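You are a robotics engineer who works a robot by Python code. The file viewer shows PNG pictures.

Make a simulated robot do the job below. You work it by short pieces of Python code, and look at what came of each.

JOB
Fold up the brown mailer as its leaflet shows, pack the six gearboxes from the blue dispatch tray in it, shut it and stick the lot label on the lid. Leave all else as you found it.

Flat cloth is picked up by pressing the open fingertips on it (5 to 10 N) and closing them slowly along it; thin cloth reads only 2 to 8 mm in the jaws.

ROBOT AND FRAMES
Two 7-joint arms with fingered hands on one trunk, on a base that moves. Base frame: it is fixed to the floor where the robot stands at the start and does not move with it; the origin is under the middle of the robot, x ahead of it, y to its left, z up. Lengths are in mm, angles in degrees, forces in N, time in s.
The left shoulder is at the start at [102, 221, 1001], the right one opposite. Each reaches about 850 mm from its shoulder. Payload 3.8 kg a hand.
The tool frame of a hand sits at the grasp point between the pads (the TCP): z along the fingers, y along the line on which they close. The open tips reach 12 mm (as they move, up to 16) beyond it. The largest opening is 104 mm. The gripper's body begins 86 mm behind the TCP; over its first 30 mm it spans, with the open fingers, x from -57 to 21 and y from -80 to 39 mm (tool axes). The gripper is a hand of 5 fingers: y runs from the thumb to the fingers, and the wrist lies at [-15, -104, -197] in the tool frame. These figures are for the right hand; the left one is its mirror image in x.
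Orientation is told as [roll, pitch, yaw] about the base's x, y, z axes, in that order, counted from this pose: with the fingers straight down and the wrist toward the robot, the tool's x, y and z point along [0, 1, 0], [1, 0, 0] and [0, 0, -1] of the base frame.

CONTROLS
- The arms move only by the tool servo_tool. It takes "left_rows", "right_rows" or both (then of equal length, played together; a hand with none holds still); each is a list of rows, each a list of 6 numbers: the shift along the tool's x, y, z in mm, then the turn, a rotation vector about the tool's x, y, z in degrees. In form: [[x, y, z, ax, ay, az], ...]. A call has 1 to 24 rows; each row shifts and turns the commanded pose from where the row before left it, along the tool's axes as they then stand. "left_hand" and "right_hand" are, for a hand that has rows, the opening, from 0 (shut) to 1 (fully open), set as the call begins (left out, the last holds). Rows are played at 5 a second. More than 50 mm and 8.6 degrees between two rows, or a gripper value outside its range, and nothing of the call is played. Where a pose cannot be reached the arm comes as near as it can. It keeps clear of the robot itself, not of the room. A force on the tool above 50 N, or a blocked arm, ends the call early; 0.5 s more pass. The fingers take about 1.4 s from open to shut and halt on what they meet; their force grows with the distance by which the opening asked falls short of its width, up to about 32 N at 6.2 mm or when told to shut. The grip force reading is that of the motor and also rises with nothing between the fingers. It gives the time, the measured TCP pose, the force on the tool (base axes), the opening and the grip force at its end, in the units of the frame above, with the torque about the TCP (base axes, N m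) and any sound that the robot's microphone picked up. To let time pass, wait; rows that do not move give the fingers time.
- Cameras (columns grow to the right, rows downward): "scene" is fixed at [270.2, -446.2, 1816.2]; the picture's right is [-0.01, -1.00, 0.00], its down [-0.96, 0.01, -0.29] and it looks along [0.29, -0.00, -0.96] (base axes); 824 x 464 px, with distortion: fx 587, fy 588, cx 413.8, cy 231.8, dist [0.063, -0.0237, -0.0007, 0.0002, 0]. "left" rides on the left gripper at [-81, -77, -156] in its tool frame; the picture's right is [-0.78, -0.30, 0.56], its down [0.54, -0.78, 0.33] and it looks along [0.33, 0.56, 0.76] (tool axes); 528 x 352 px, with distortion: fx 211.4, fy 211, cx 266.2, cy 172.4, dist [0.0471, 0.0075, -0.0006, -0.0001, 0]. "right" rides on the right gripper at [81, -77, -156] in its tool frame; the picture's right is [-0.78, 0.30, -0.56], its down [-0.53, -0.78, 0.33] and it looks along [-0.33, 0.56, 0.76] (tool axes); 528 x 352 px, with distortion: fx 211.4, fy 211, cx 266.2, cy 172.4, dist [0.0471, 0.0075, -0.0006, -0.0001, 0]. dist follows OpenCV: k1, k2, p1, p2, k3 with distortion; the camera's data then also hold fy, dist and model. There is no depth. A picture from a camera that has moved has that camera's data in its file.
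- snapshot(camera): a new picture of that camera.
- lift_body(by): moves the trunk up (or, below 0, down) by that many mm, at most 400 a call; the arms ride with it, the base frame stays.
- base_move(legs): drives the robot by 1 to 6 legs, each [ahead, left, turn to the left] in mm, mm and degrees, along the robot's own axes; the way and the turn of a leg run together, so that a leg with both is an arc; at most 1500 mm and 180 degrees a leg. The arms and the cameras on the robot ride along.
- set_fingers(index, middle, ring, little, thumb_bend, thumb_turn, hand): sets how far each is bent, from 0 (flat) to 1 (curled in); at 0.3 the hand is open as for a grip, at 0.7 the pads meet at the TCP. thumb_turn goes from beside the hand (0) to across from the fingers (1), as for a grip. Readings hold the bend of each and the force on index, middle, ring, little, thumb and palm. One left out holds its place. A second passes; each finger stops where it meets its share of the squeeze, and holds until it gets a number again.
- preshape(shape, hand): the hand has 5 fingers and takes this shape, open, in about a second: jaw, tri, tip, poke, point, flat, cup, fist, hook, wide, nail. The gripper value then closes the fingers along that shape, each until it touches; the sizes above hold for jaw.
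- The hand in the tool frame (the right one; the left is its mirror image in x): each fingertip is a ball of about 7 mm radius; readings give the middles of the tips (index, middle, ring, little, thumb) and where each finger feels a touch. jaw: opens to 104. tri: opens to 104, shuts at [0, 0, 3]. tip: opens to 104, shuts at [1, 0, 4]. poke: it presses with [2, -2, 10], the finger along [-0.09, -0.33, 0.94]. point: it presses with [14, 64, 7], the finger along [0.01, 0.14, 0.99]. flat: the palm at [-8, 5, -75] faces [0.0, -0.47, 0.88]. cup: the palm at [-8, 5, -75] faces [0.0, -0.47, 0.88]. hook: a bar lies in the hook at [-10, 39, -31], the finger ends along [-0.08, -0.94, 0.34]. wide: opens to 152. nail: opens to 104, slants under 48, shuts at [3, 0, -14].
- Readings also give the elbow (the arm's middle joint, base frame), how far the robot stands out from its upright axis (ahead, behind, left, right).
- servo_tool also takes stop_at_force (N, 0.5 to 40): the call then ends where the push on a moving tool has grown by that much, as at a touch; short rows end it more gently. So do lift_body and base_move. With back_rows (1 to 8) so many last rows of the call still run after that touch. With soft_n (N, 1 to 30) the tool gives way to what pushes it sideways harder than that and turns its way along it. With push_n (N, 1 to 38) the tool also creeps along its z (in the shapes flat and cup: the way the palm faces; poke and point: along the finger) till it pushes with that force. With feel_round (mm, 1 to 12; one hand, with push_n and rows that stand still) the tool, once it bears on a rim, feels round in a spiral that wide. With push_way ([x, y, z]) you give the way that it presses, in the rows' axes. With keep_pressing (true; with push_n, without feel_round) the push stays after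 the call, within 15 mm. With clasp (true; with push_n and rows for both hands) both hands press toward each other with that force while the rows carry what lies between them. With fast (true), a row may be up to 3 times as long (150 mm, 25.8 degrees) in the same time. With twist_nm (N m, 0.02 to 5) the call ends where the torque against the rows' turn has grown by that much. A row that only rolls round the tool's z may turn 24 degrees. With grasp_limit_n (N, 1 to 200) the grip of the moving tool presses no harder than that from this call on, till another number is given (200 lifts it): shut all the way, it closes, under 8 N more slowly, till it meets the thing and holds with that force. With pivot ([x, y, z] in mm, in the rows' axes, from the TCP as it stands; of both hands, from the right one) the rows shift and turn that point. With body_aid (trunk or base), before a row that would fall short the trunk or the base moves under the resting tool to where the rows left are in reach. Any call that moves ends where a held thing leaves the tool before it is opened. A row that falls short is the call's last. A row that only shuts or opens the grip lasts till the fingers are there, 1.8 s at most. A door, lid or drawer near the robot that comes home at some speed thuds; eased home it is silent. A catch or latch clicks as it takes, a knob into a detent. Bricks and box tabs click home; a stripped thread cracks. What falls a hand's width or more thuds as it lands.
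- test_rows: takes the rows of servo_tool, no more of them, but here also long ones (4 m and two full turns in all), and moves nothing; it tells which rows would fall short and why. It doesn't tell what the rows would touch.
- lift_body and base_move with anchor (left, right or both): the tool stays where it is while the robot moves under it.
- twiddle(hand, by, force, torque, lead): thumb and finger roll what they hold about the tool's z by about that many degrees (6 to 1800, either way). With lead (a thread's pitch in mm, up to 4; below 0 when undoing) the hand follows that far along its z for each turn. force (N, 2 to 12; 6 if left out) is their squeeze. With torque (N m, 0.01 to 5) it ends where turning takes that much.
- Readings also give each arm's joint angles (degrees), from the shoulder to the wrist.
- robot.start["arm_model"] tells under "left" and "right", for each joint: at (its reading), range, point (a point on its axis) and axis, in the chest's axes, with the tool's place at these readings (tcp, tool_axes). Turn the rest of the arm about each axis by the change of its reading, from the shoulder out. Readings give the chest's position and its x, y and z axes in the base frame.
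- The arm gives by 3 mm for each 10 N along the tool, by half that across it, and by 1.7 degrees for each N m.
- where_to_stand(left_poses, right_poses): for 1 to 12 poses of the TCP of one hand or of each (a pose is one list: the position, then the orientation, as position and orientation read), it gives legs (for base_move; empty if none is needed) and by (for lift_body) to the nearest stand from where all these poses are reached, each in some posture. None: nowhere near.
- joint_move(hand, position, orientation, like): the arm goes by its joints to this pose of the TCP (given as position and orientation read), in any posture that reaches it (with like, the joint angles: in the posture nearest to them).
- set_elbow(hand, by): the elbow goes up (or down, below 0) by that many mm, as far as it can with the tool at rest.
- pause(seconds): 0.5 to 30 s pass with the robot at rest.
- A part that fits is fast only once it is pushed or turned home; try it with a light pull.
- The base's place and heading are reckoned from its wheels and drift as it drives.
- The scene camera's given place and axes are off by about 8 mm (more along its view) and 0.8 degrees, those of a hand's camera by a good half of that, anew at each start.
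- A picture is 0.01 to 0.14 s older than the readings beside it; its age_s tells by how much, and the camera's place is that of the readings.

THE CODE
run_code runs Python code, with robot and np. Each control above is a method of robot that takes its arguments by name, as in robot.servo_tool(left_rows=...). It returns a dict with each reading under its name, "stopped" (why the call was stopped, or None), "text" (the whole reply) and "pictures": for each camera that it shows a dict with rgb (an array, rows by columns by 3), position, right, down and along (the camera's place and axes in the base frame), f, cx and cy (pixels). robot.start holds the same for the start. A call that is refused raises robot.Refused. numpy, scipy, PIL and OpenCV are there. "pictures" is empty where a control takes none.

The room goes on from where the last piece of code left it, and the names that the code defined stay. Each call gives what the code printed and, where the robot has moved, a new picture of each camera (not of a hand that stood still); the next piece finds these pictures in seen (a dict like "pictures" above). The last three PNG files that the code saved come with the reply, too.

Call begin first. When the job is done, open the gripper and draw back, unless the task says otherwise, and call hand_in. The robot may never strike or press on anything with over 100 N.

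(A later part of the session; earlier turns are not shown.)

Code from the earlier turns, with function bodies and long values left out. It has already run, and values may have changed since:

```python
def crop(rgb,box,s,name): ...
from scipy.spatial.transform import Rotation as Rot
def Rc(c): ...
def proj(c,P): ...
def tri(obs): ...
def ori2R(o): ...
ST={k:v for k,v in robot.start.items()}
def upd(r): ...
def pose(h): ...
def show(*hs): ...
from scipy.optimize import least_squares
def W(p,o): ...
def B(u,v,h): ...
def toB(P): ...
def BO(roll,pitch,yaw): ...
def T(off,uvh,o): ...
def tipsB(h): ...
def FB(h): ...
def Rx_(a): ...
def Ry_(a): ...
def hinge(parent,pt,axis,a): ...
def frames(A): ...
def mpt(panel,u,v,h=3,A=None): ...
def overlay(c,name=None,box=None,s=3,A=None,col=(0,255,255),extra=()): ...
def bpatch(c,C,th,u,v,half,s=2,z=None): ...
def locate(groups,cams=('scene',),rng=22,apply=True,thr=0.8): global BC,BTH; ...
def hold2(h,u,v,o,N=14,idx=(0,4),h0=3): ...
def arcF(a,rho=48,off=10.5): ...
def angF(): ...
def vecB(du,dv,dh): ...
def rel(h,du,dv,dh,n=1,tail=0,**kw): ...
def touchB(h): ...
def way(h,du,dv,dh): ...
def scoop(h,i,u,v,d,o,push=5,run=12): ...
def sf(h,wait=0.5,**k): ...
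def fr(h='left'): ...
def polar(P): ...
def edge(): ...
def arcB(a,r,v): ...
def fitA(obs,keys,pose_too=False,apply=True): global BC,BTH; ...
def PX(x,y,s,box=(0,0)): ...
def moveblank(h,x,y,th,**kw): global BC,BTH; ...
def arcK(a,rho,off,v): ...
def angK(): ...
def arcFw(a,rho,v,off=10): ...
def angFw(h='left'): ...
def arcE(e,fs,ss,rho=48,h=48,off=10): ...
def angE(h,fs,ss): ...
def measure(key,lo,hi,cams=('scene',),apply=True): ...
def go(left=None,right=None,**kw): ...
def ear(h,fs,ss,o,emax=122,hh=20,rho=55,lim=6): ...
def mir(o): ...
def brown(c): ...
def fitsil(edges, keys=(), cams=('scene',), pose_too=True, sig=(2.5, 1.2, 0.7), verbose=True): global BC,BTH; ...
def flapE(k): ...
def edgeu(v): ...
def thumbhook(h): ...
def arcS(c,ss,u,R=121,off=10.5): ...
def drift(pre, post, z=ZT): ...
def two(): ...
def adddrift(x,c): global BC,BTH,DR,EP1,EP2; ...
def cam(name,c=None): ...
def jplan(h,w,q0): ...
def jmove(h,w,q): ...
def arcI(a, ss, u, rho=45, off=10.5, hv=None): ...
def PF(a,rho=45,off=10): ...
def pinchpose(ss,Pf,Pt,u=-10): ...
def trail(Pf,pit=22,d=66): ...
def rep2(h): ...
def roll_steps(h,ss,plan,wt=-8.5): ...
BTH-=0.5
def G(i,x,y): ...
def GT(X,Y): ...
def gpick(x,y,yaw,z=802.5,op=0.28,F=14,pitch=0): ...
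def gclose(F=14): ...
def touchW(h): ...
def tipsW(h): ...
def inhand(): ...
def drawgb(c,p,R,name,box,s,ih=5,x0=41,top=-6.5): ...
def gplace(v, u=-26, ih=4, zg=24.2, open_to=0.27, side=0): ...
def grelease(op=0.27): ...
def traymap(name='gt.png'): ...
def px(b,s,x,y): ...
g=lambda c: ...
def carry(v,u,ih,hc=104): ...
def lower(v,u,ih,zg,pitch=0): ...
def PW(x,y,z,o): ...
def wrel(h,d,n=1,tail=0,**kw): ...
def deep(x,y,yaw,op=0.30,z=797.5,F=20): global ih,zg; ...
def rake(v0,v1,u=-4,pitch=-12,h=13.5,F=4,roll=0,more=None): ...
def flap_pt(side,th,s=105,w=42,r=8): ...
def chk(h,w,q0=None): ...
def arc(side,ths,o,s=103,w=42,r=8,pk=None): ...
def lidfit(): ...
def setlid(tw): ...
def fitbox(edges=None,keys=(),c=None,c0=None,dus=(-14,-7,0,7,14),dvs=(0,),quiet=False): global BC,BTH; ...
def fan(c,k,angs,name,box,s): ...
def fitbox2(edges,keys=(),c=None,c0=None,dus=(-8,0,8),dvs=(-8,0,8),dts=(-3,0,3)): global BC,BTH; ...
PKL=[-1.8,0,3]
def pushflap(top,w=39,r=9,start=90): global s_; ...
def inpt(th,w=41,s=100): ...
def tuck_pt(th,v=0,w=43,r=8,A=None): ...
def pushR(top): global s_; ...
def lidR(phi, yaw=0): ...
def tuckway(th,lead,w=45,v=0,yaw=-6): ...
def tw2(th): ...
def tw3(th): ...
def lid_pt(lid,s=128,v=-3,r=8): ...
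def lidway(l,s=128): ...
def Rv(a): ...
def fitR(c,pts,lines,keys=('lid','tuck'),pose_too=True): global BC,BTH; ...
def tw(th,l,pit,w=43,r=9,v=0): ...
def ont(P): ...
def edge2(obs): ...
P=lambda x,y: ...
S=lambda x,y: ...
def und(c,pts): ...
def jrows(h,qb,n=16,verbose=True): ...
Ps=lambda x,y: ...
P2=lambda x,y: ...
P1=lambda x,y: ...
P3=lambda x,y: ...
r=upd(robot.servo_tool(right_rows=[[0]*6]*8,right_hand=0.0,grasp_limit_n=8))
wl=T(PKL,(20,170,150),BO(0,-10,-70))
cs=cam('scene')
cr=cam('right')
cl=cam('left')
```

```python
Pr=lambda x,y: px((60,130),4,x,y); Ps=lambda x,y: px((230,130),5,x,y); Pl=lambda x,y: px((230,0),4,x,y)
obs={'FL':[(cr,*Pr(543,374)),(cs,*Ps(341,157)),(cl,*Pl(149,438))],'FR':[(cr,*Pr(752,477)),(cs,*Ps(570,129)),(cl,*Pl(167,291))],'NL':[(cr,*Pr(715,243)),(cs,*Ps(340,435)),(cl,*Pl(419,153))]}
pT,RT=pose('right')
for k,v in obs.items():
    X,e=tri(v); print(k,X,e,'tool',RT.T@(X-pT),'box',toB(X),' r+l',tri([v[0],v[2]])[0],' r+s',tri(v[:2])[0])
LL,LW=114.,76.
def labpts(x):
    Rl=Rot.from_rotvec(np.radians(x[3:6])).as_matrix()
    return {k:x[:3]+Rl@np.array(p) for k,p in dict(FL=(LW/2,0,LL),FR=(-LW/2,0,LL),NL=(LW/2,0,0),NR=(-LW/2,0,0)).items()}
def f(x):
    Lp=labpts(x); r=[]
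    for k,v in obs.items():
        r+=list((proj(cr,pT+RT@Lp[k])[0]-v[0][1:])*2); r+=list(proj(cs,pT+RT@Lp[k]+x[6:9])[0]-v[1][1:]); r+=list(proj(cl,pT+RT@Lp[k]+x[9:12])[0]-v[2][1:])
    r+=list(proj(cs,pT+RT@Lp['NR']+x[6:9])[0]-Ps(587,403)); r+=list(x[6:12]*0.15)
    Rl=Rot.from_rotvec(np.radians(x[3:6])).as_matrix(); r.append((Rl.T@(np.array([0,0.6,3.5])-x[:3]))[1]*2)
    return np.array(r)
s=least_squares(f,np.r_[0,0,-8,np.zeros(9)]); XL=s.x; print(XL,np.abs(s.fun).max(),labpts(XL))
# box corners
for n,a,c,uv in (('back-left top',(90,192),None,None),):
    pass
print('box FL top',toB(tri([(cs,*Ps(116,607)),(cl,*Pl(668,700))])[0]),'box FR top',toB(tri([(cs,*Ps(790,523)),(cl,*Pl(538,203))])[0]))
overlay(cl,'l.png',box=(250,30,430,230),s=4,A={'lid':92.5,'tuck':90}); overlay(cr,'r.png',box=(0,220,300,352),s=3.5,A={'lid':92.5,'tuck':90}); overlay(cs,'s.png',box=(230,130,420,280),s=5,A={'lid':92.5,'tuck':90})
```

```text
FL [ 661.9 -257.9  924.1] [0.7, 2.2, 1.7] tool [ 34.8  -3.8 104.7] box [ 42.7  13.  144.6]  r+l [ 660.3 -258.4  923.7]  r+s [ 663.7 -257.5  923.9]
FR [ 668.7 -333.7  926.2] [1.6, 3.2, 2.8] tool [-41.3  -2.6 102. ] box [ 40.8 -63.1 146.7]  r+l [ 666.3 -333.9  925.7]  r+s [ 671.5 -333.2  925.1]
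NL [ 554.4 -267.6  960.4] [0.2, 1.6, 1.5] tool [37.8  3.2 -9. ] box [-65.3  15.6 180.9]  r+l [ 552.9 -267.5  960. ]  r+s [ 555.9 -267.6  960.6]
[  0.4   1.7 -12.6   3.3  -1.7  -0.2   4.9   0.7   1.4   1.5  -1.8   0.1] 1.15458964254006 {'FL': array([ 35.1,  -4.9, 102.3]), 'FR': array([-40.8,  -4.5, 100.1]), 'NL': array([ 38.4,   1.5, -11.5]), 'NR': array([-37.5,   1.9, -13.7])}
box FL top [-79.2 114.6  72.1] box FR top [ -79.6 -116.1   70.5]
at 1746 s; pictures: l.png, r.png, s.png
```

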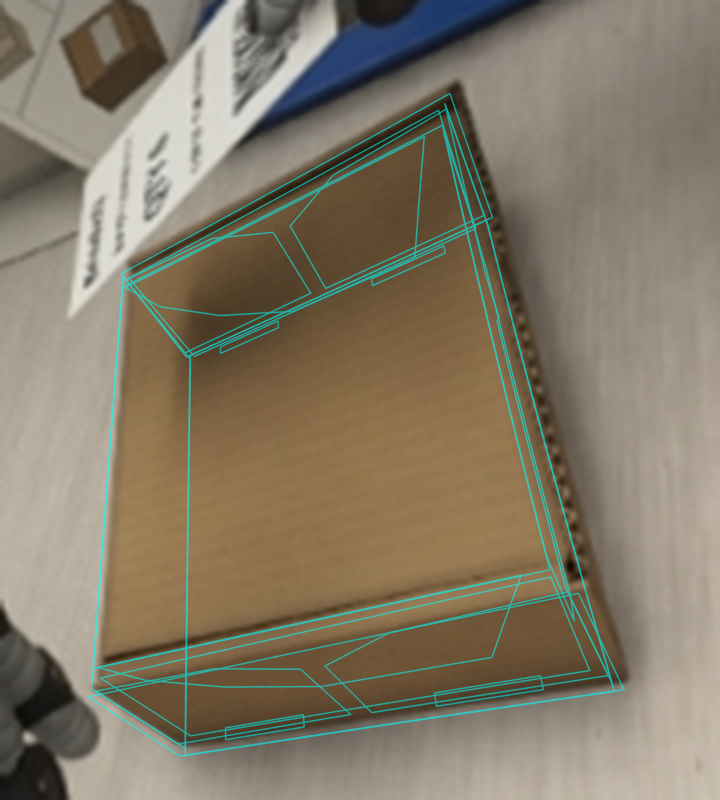

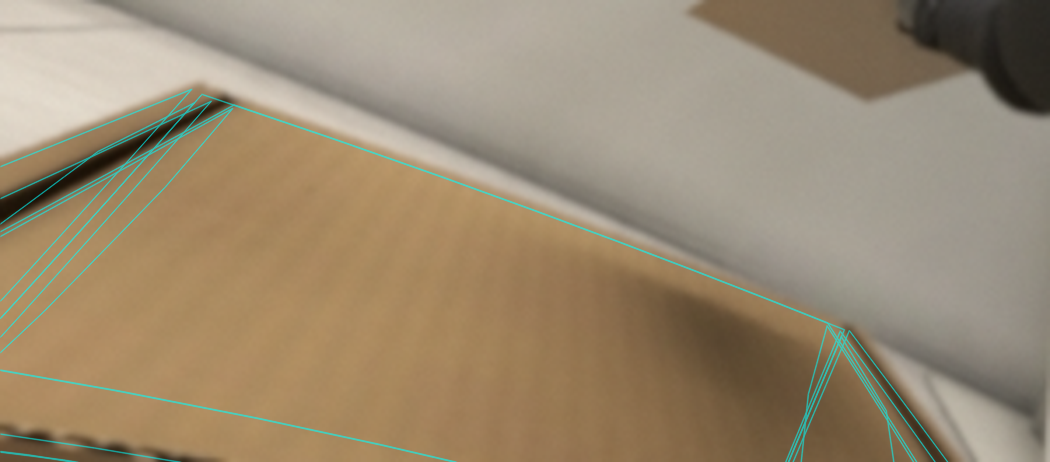

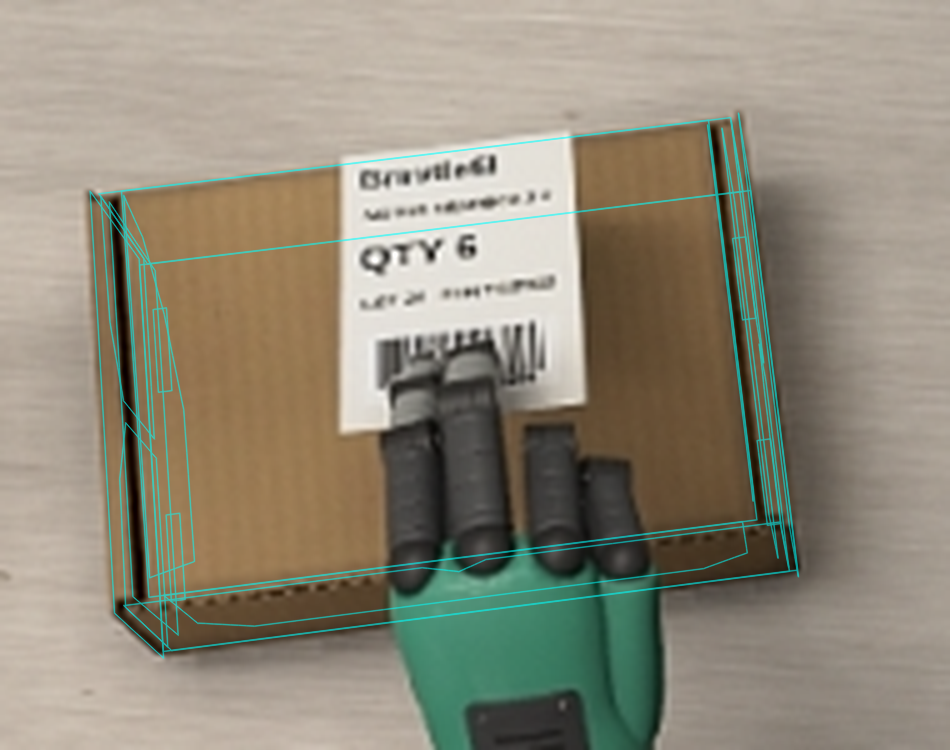

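```python
RLT=Rot.from_rotvec(np.radians(XL[3:6])).as_matrix(); Lp=labpts(XL); FE_=(Lp['FL']+Lp['FR'])/2
def labway(u,v,h,tilt=21,dyaw=0,droll=0):
    Rlab=Rot.from_euler('z',BTH+dyaw,degrees=True).as_matrix()@Rot.from_euler('x',droll,degrees=True).as_matrix()@ori2R([0,-90+tilt,0])
    R=Rlab@RLT.T; return (B(u,v,h)-R@FE_,R)
for h_ in (100,76):
    w=labway(53.5,-20,h_); chk('right',w); go(right=w,step=8,astep=2,tail=2,stop_at_force=3); show('right')
def labB(): 
    p,R=pose('right'); return {k:toB(p+R@v).round(1) for k,v in Lp.items()}
print(labB(),tipsB('right')[4])
cs=cam('scene'); cr=cam('right'); cl=cam('left')
tg=[B(u,v,67) for u,v in ((58,18.5),(58,-57.5),(-56,-57.5),(-56,18.5))]
overlay(cs,'s.png',box=(240,140,400,270),s=7,A={'lid':92.5,'tuck':90},extra=tg); crop(g(cl),(250,20,430,220),5,'l.png'); crop(g(cr),(100,130,330,330),4,'r.png')
```

```text
right [  9.  14. -37.  97.  69.  34. -60.] 0.0 0.0 elbow [  99.3 -536.2  897.7]
right p [ 582.7 -300.1  913.5] o [  3.3 -72.2   4.7] F [-0.2 -0.8 -0.5] w 0.0 ff [3.2, 3.7, 0.1, 0.1, 6.8, 0.0] q [10, 14, -37, 96, 69, 34, -60]
right [ 11.  15. -39.  92.  66.  38. -55.] 0.0 0.0 elbow [ 105.7 -539.9  900.7]
right p [ 583.  -301.6  889.4] o [  3.3 -72.2   4.7] F [0.8 0.6 0.6] w 0.0 ff [3.3, 3.7, 0.0, 0.0, 6.8, 0.0] q [11, 15, -39, 92, 66, 38, -54]
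{'FL': array([54.3, 16.5, 74.6]), 'FR': array([ 54.1, -59.5,  74.3]), 'NL': array([-52.1,  16.6, 115.5]), 'NR': array([-52.3, -59.4, 115.2])} [-39.7 -21.3 103.9]
at 1750 s; pictures: scene, right, s.png, l.png, r.png
```

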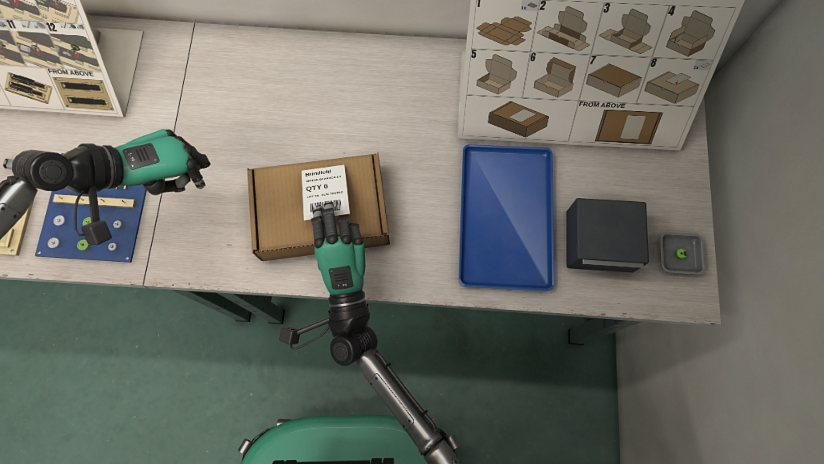

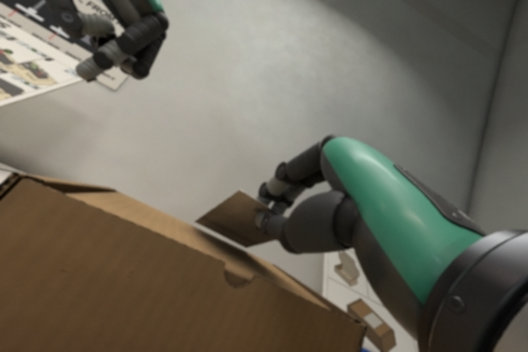

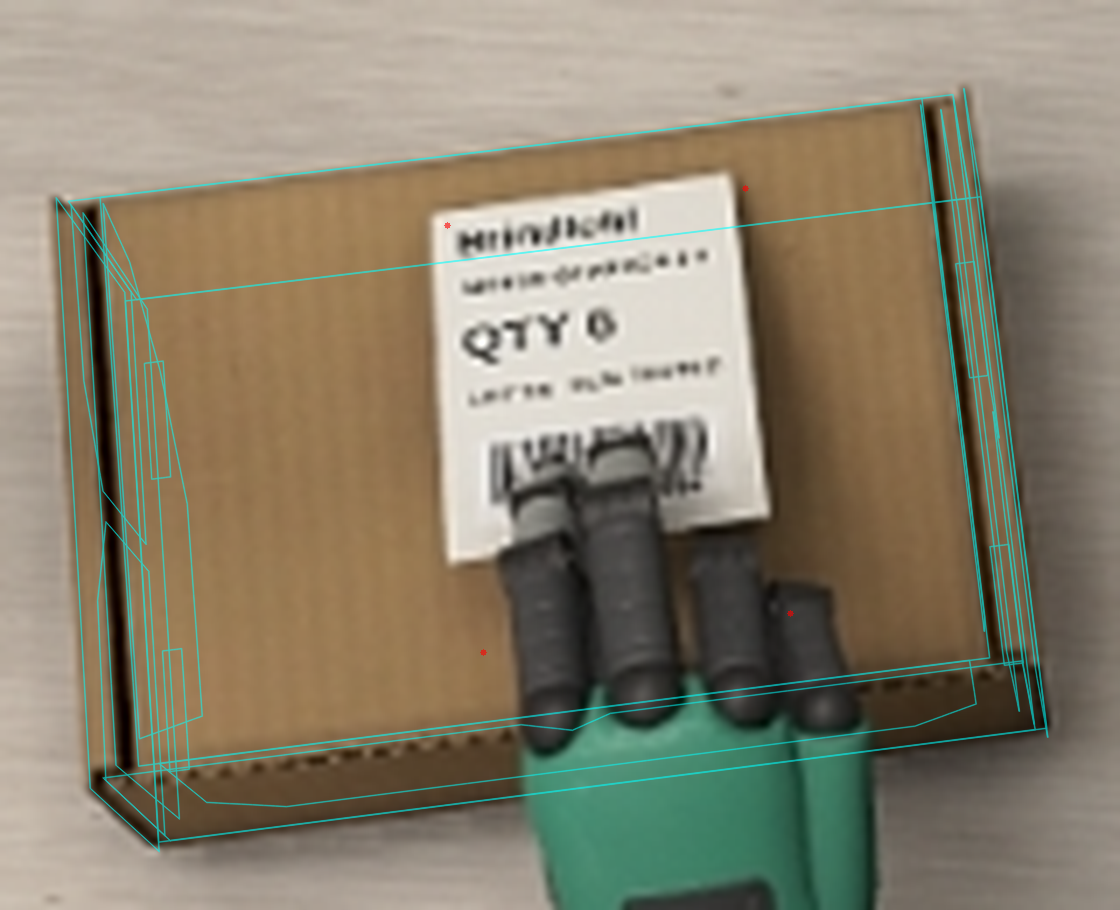

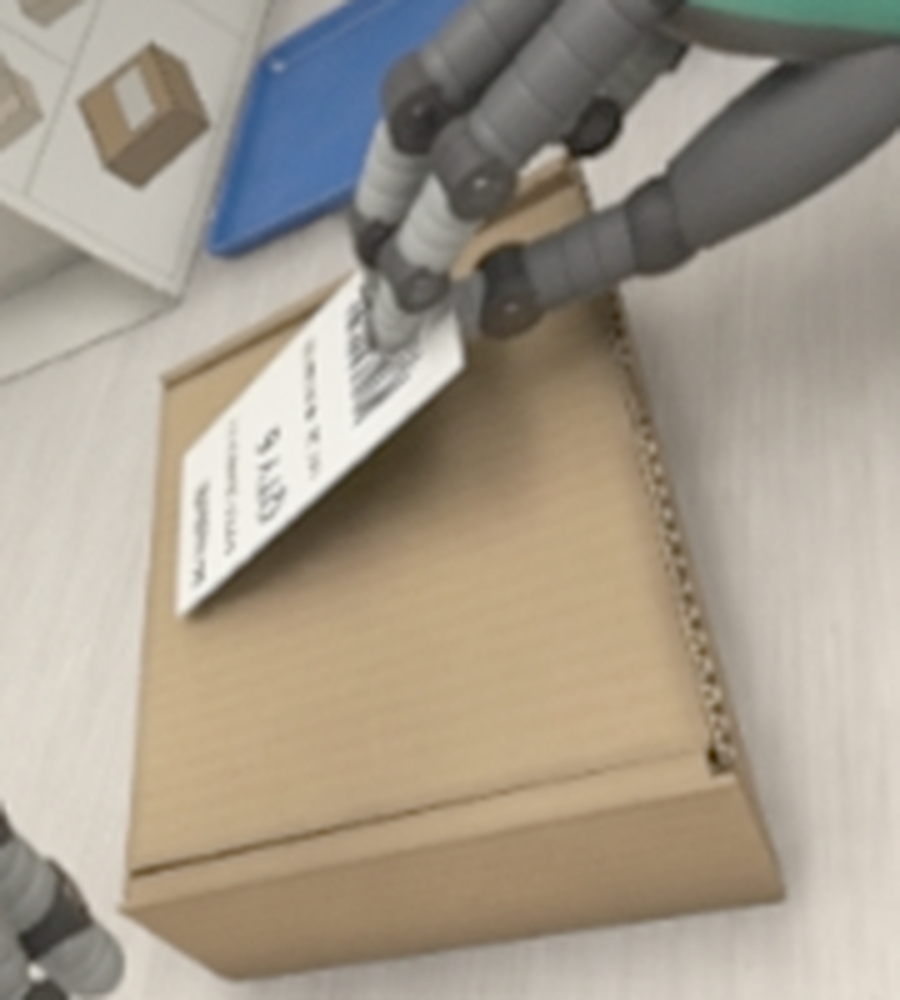

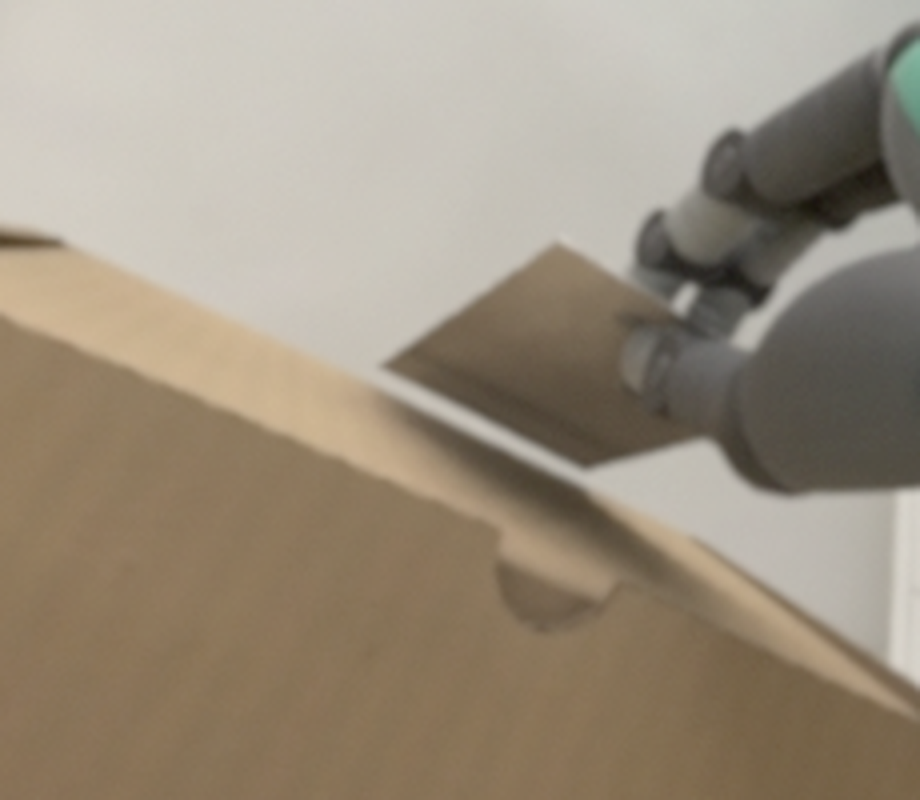

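```python
go(right=labway(53.5,-22.5,73,dyaw=-0.7),step=3,astep=1,tail=2,stop_at_force=3)
RL=BO(0,-10,-68)
for p_ in ((52,60,140),(51,-21,105)):
    w=T(PKL,p_,RL); chk('left',w); print('cam',toB(w[0]+RL@[-81,-77,-156])); go(left=w,step=15,tail=1,stop_at_force=4); print(tipsB('left')[0],ST['stopped'])
go(right=labway(53.5,-22.5,70,dyaw=-0.7),step=2,astep=1,tail=2,stop_at_force=3); print(labB(),ST['right_finger forces'],ST['right_force'])
cs=cam('scene'); cr=cam('right'); cl=cam('left')
overlay(cs,'s.png',box=(240,120,400,270),s=6,A={'lid':92.5,'tuck':90},extra=tg); crop(g(cl),(200,60,430,260),4.5,'l.png'); crop(g(cr),(100,130,330,330),4,'r.png')
```

```text
left [ 89.  29. -93.  62. 118. -42. -43.] 0.0 0.0 elbow [ 329.4   74.6 1150.1]
cam [-60.2 126.2 283.2]
[ 49.4  58.8 140.6] None
left [ 85.  15. -93.  50. 116. -39. -43.] 0.0 0.0 elbow [ 345.7    2.9 1129.5]
cam [-61.2  45.2 248.2]
[ 48.3 -22.3 106.8] None
{'FL': array([54.3, 14.7, 69.7]), 'FR': array([ 53.5, -61.3,  69.4]), 'NL': array([-52. ,  15.6, 110.9]), 'NR': array([-52.8, -60.4, 110.6])} [2.8, 3.7, 0.0, 0.1, 6.6, 0.0] [0.4, 0.6, -0.1]
at 1761 s; pictures: scene, right, left, s.png, l.png, r.png
```

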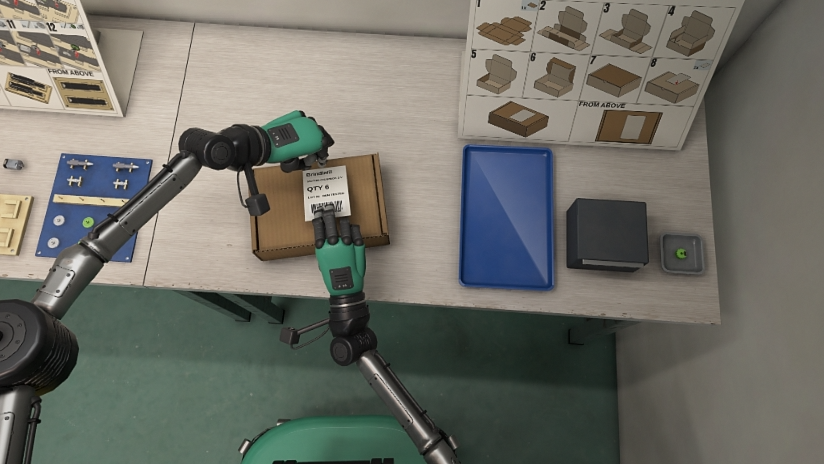

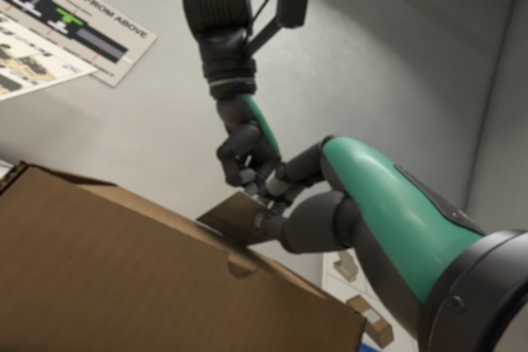

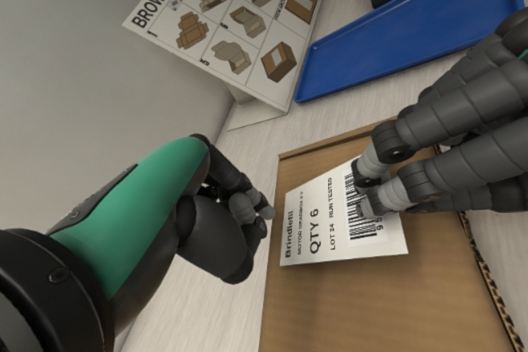

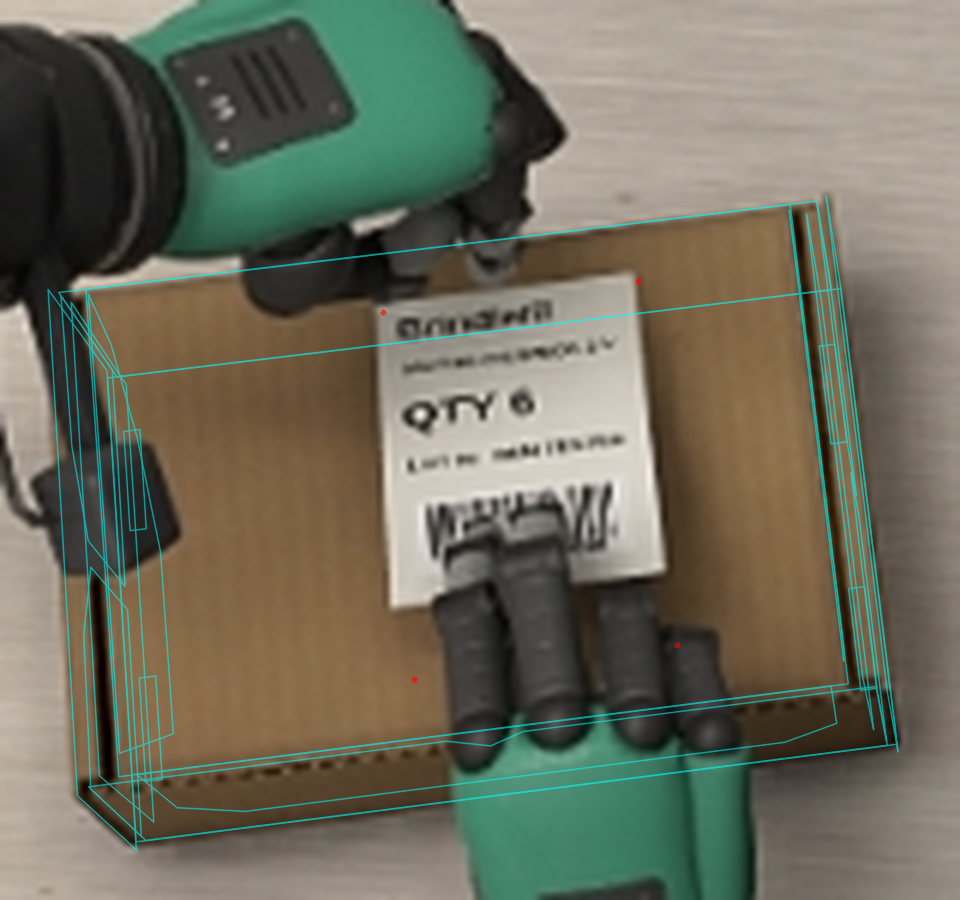

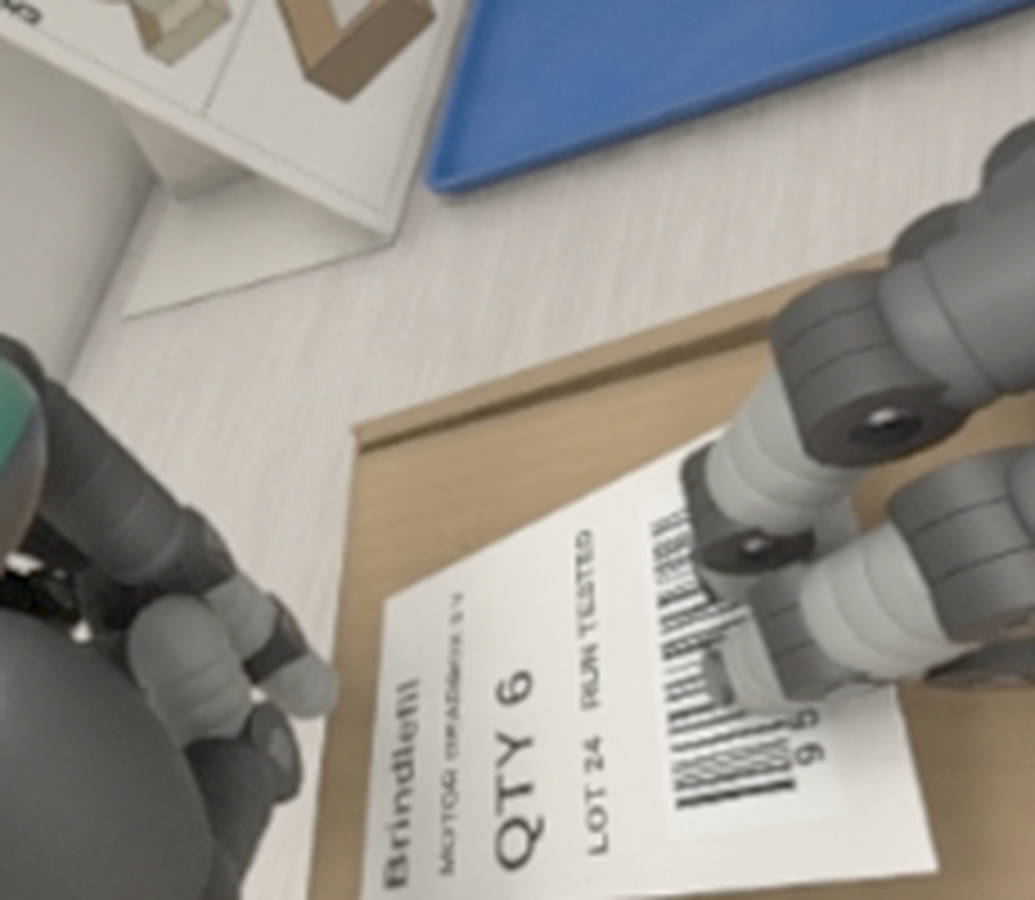

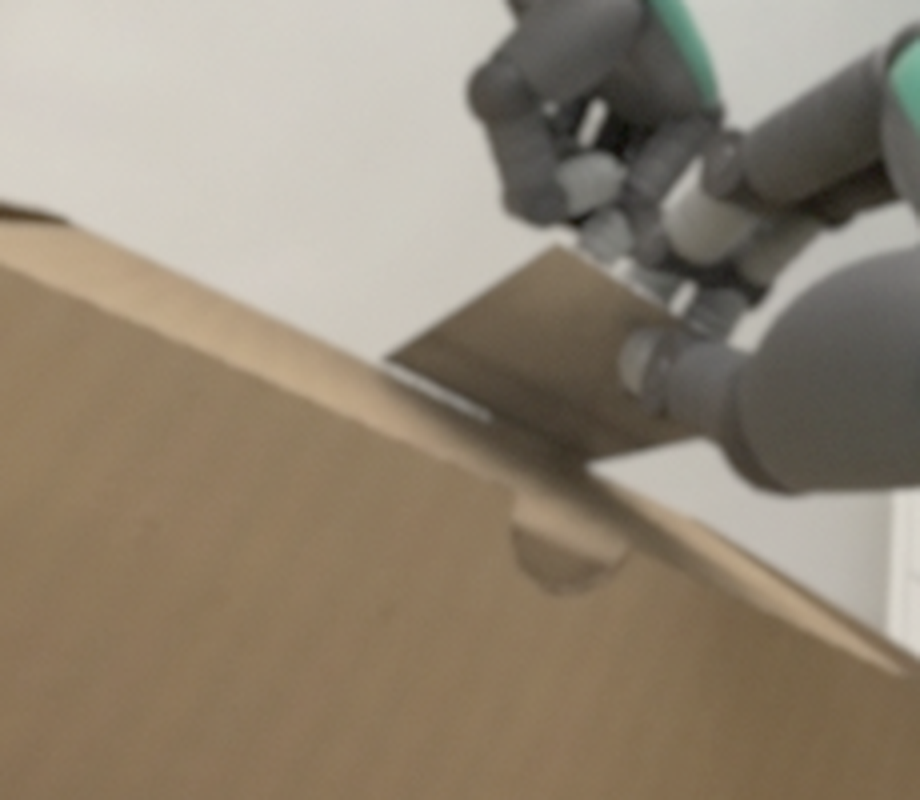

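```python
go(right=labway(52.7,-23.5,67,dyaw=-0.7),step=1.5,astep=1,tail=2,stop_at_force=3); print(labB(),ST['right_finger forces'],ST['right_force'])
go(left=T(PKL,(50,-22,86),RL),step=6,tail=2,stop_at_force=3); print(tipsB('left')[0],ST['left_finger forces'])
cs=cam('scene'); cr=cam('right'); cl=cam('left')
overlay(cs,'s.png',box=(240,120,400,270),s=6,A={'lid':92.5,'tuck':90},extra=tg); crop(g(cl),(200,100,430,300),4.5,'l.png'); crop(g(cr),(100,130,330,330),4,'r.png')
```

```text
{'FL': array([53.8, 14.6, 66.3]), 'FR': array([ 53. , -61.4,  66. ]), 'NL': array([-52.5,  15.5, 107.5]), 'NR': array([-53.3, -60.5, 107.2])} [2.8, 3.8, 0.1, 0.0, 6.5, 0.1] [0.3, 1.1, -0.9]
[ 47.7 -24.3  87.5] [0.0, 0.0, 0.0, 0.0, 0.0, 0.1]
at 1764 s; pictures: scene, left, s.png, l.png, r.png
```

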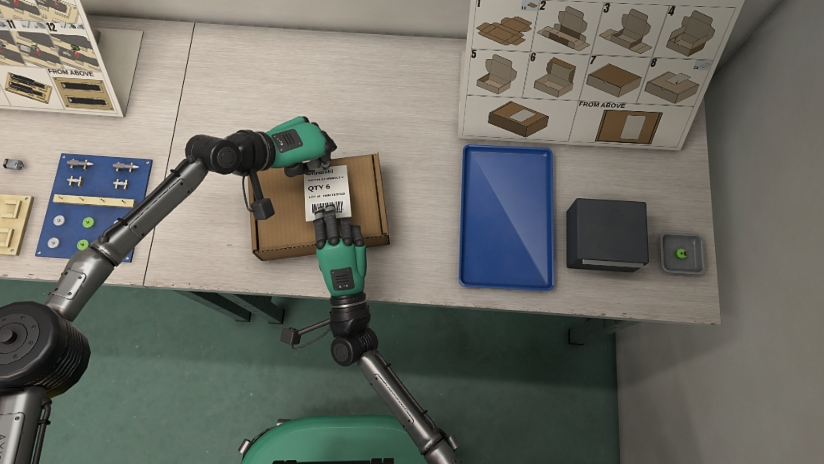

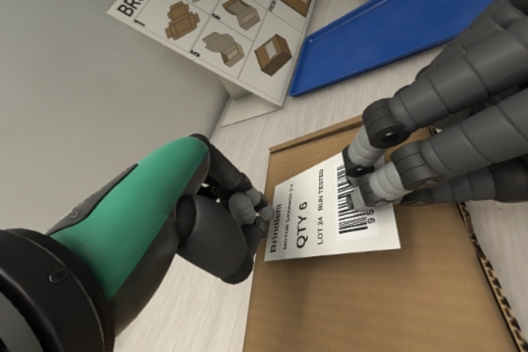

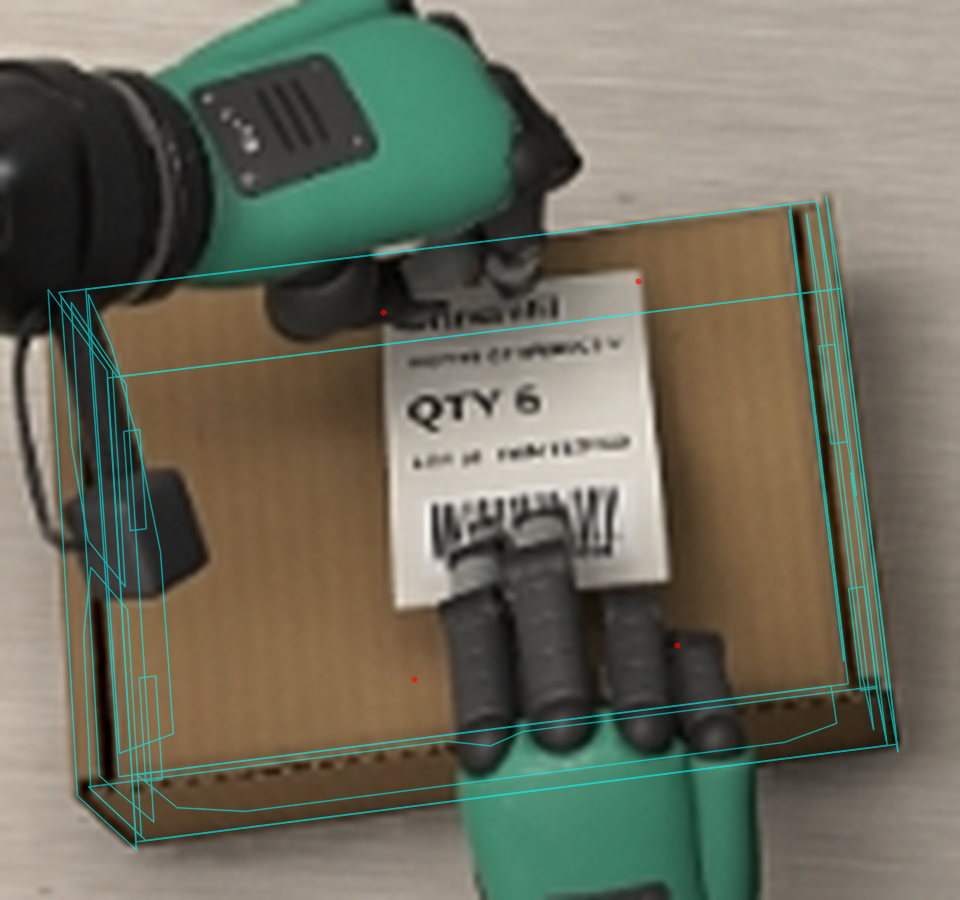

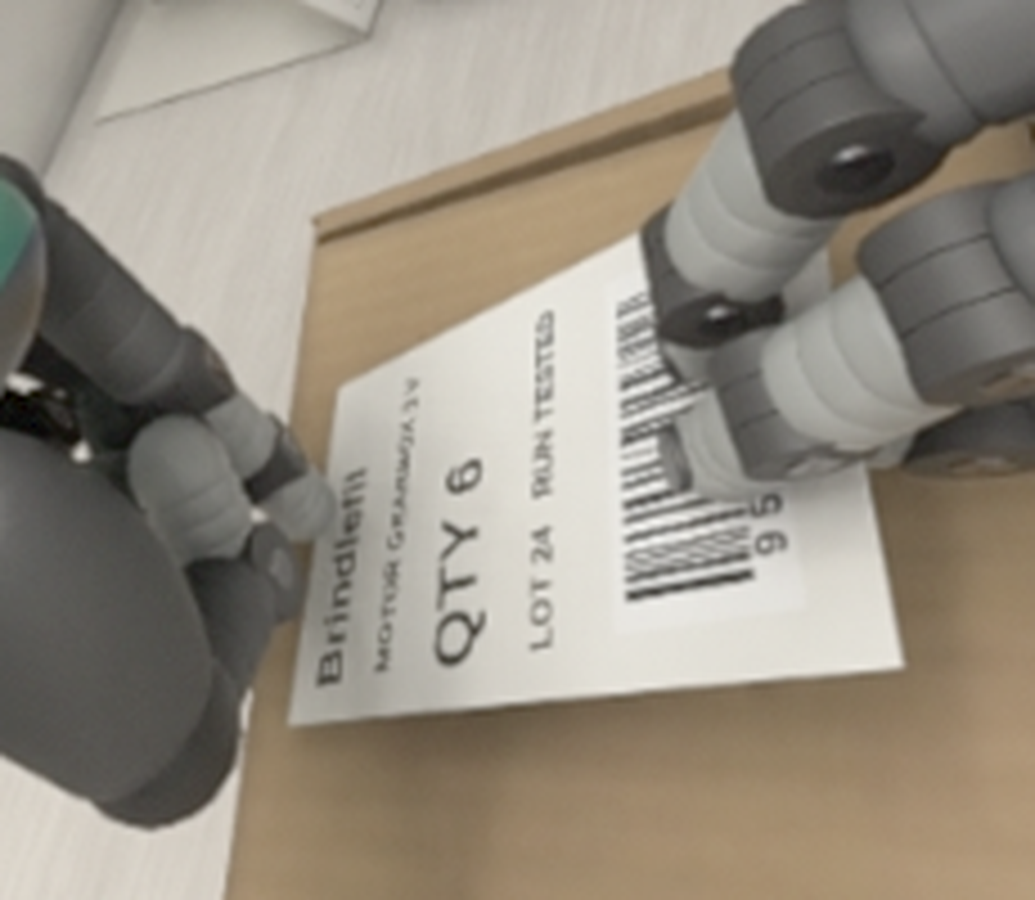

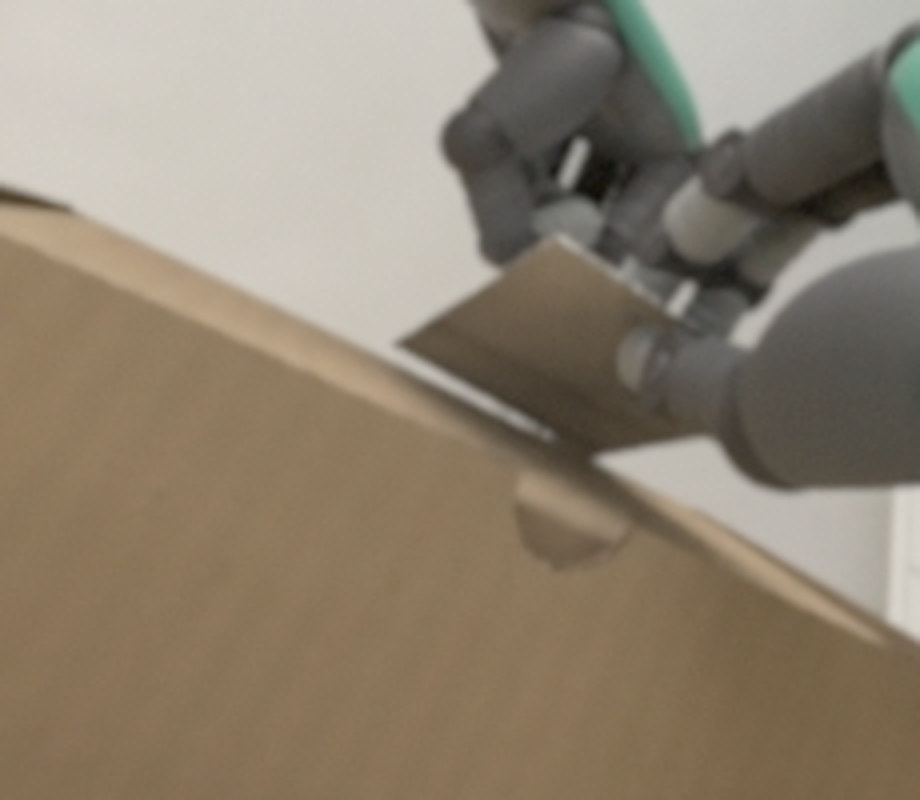

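```python
for h_ in (82,80,78,76.5,75,73.5):
    go(left=T(PKL,(51,-21,h_),RL),step=2,tail=2,stop_at_force=3); print(h_,tipsB('left')[0],ST['left_finger forces'],FB('left'),touchB('left')[0],'| r',ST['right_finger forces'])
    if ST['left_finger forces'][0]>0.8: break
cs=cam('scene'); cr=cam('right'); cl=cam('left')
overlay(cs,'s.png',box=(240,120,400,270),s=6,A={'lid':92.5,'tuck':90},extra=tg); crop(g(cl),(200,100,430,300),4.5,'l.png'); crop(g(cr),(100,130,330,330),4,'r.png')
```

```text
82 [ 48.2 -23.   85. ] [0.1, 0.0, 0.0, 0.1, 0.0, 0.0] [-0.2  0.7 -0.4] [38.0, -17.9, 86.0] | r [2.9, 3.9, 0.1, 0.0, 6.5, 0.1]
80 [ 51.9 -20.1  78.6] [0.5, 0.0, 0.0, 0.1, 0.0, 0.0] [-0.5  0.7  1.7] [50.6, -23.0, 70.8] | r [2.2, 4.3, 0.0, 0.1, 6.4, 0.0]
78 [ 53.7 -22.   75.2] [1.4, 0.0, 0.0, 0.0, 0.0, 0.1] [-0.8 -0.   2.1] [52.5, -27.5, 69.0] | r [1.8, 4.6, 0.0, 0.0, 6.5, 0.1]
at 1767 s; pictures: scene, left, s.png, l.png, r.png
```

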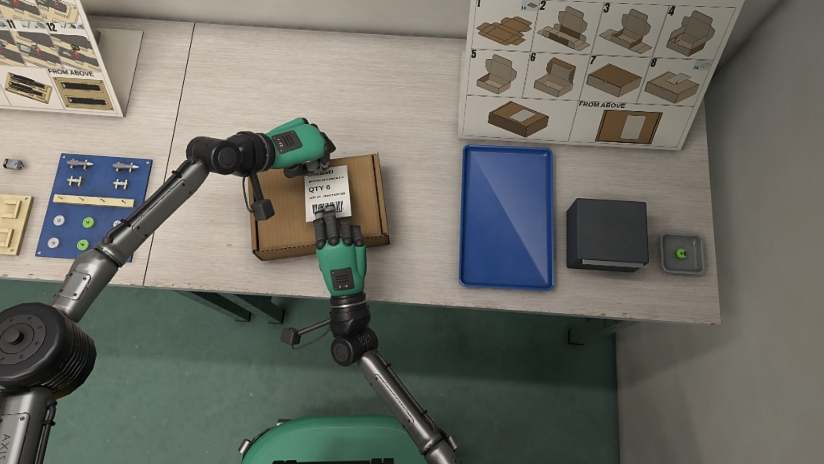

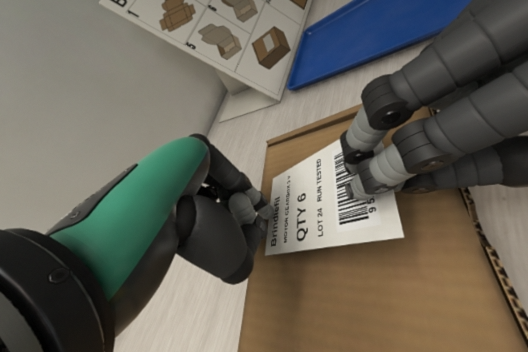

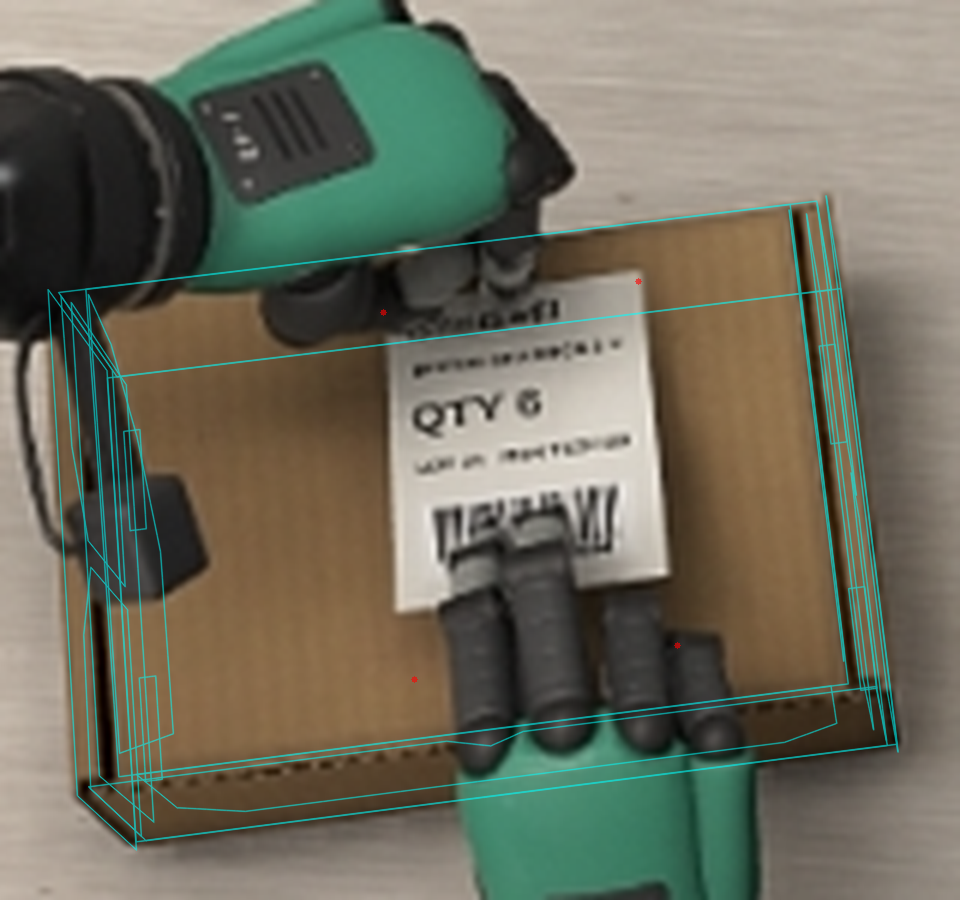

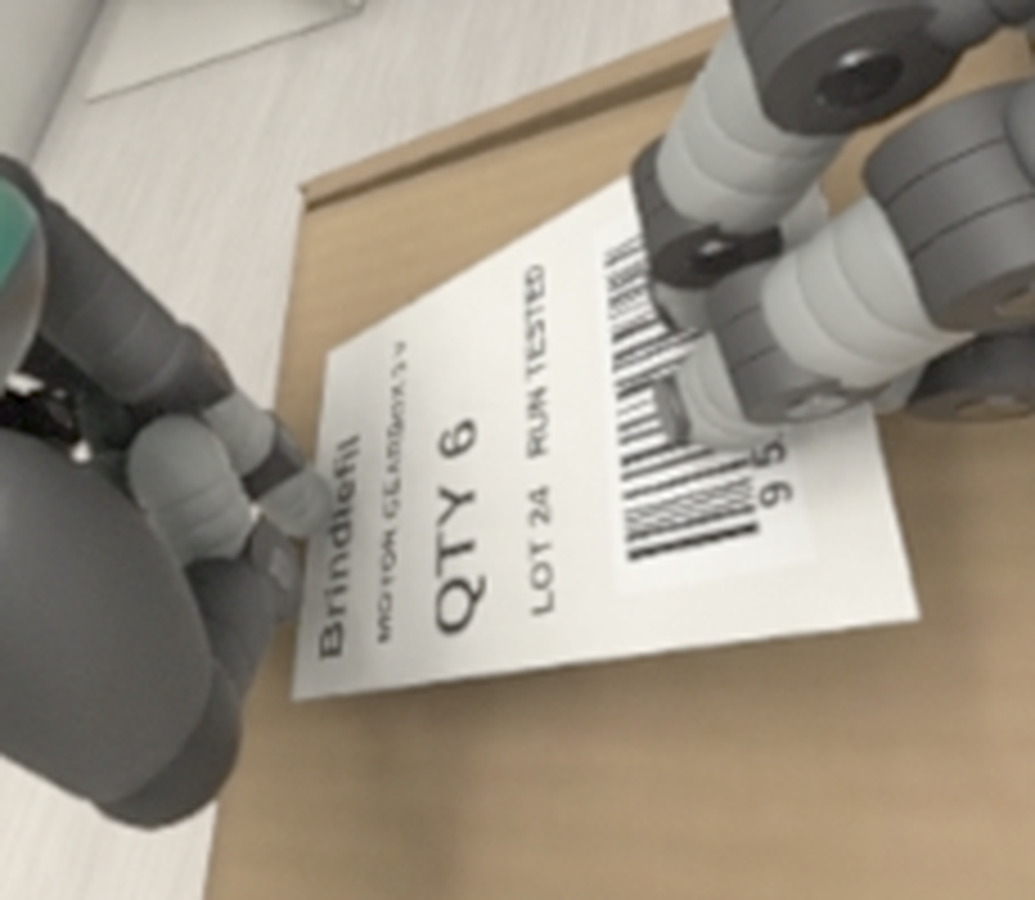

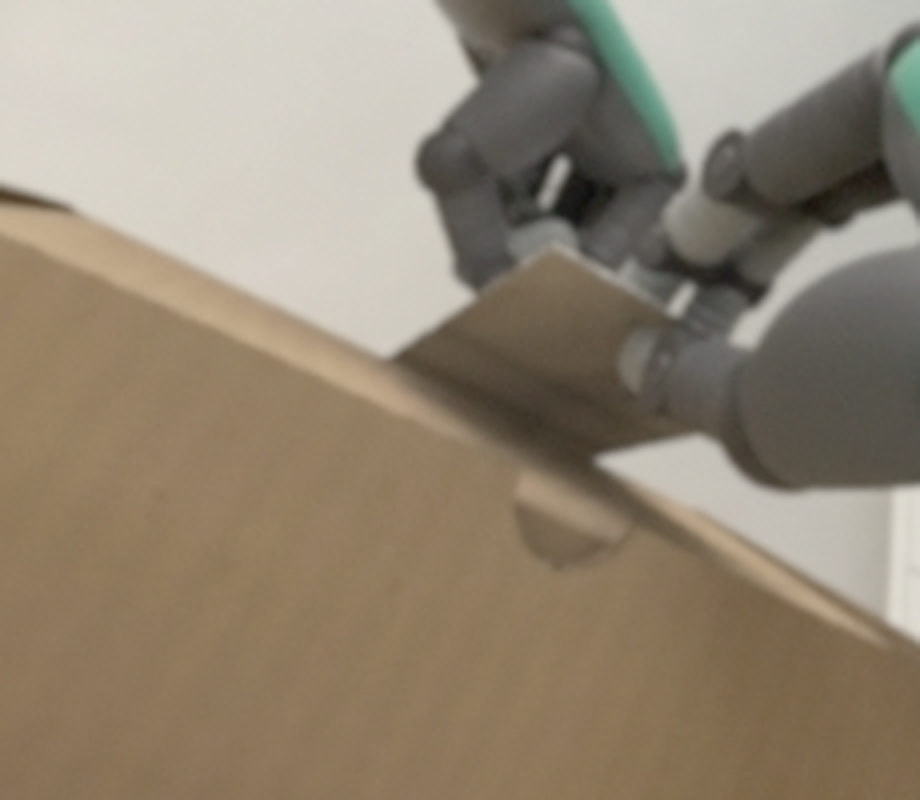

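```python
go(left=T(PKL,(49,-21,88),RL),step=3,tail=1)
go(right=labway(50,-23.5,67,dyaw=-1.0),step=1.5,astep=1,tail=2,stop_at_force=3); print(labB(),ST['right_finger forces'],ST['right_force'])
go(left=T(PKL,(44,-21,88),RL),step=3,tail=1)
for h_ in (84,82,80,78.5,77,75.5):
    go(left=T(PKL,(44,-21,h_),RL),step=2,tail=2,stop_at_force=3); print(h_,tipsB('left')[0],ST['left_finger forces'],FB('left'),touchB('left')[0],'| r',ST['right_finger forces'])
    if ST['left_finger forces'][0]>0.8: break
cs=cam('scene'); cr=cam('right'); cl=cam('left')
overlay(cs,'s.png',box=(240,120,400,270),s=6,A={'lid':92.5,'tuck':90},extra=tg); crop(g(cl),(200,100,430,300),4.5,'l.png'); crop(g(cr),(100,130,330,330),4,'r.png')
```

```text
{'FL': array([51.4, 13.5, 66. ]), 'FR': array([ 49.8, -62.4,  65.7]), 'NL': array([-55.1,  15.5, 106.7]), 'NR': array([-56.6, -60.4, 106.4])} [2.9, 3.9, 0.0, 0.1, 6.7, 0.0] [-0.4, 0.6, -0.1]
84 [ 44.8 -20.4  81.5] [0.0, 0.1, 0.1, 0.0, 0.1, 0.0] [ 0.4 -0.2 -0.2] [44.7, -27.7, 74.8] | r [3.0, 4.1, 0.0, 0.0, 7.0, 0.1]
82 [ 44.5 -20.1  78.7] [0.2, 0.0, 0.0, 0.0, 0.0, 0.0] [0.1 0.2 0.2] [44.4, -27.4, 72.0] | r [2.8, 4.1, 0.1, 0.1, 6.7, 0.0]
80 [ 46.5 -20.4  79.3] [0.9, 0.1, 0.0, 0.0, 0.0, 0.0] [-0.5 -0.6  1.4] [45.3, -25.7, 71.8] | r [2.1, 4.7, 0.0, 0.0, 6.9, 0.0]
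at 1773 s; pictures: scene, right, left, s.png, l.png, r.png
```

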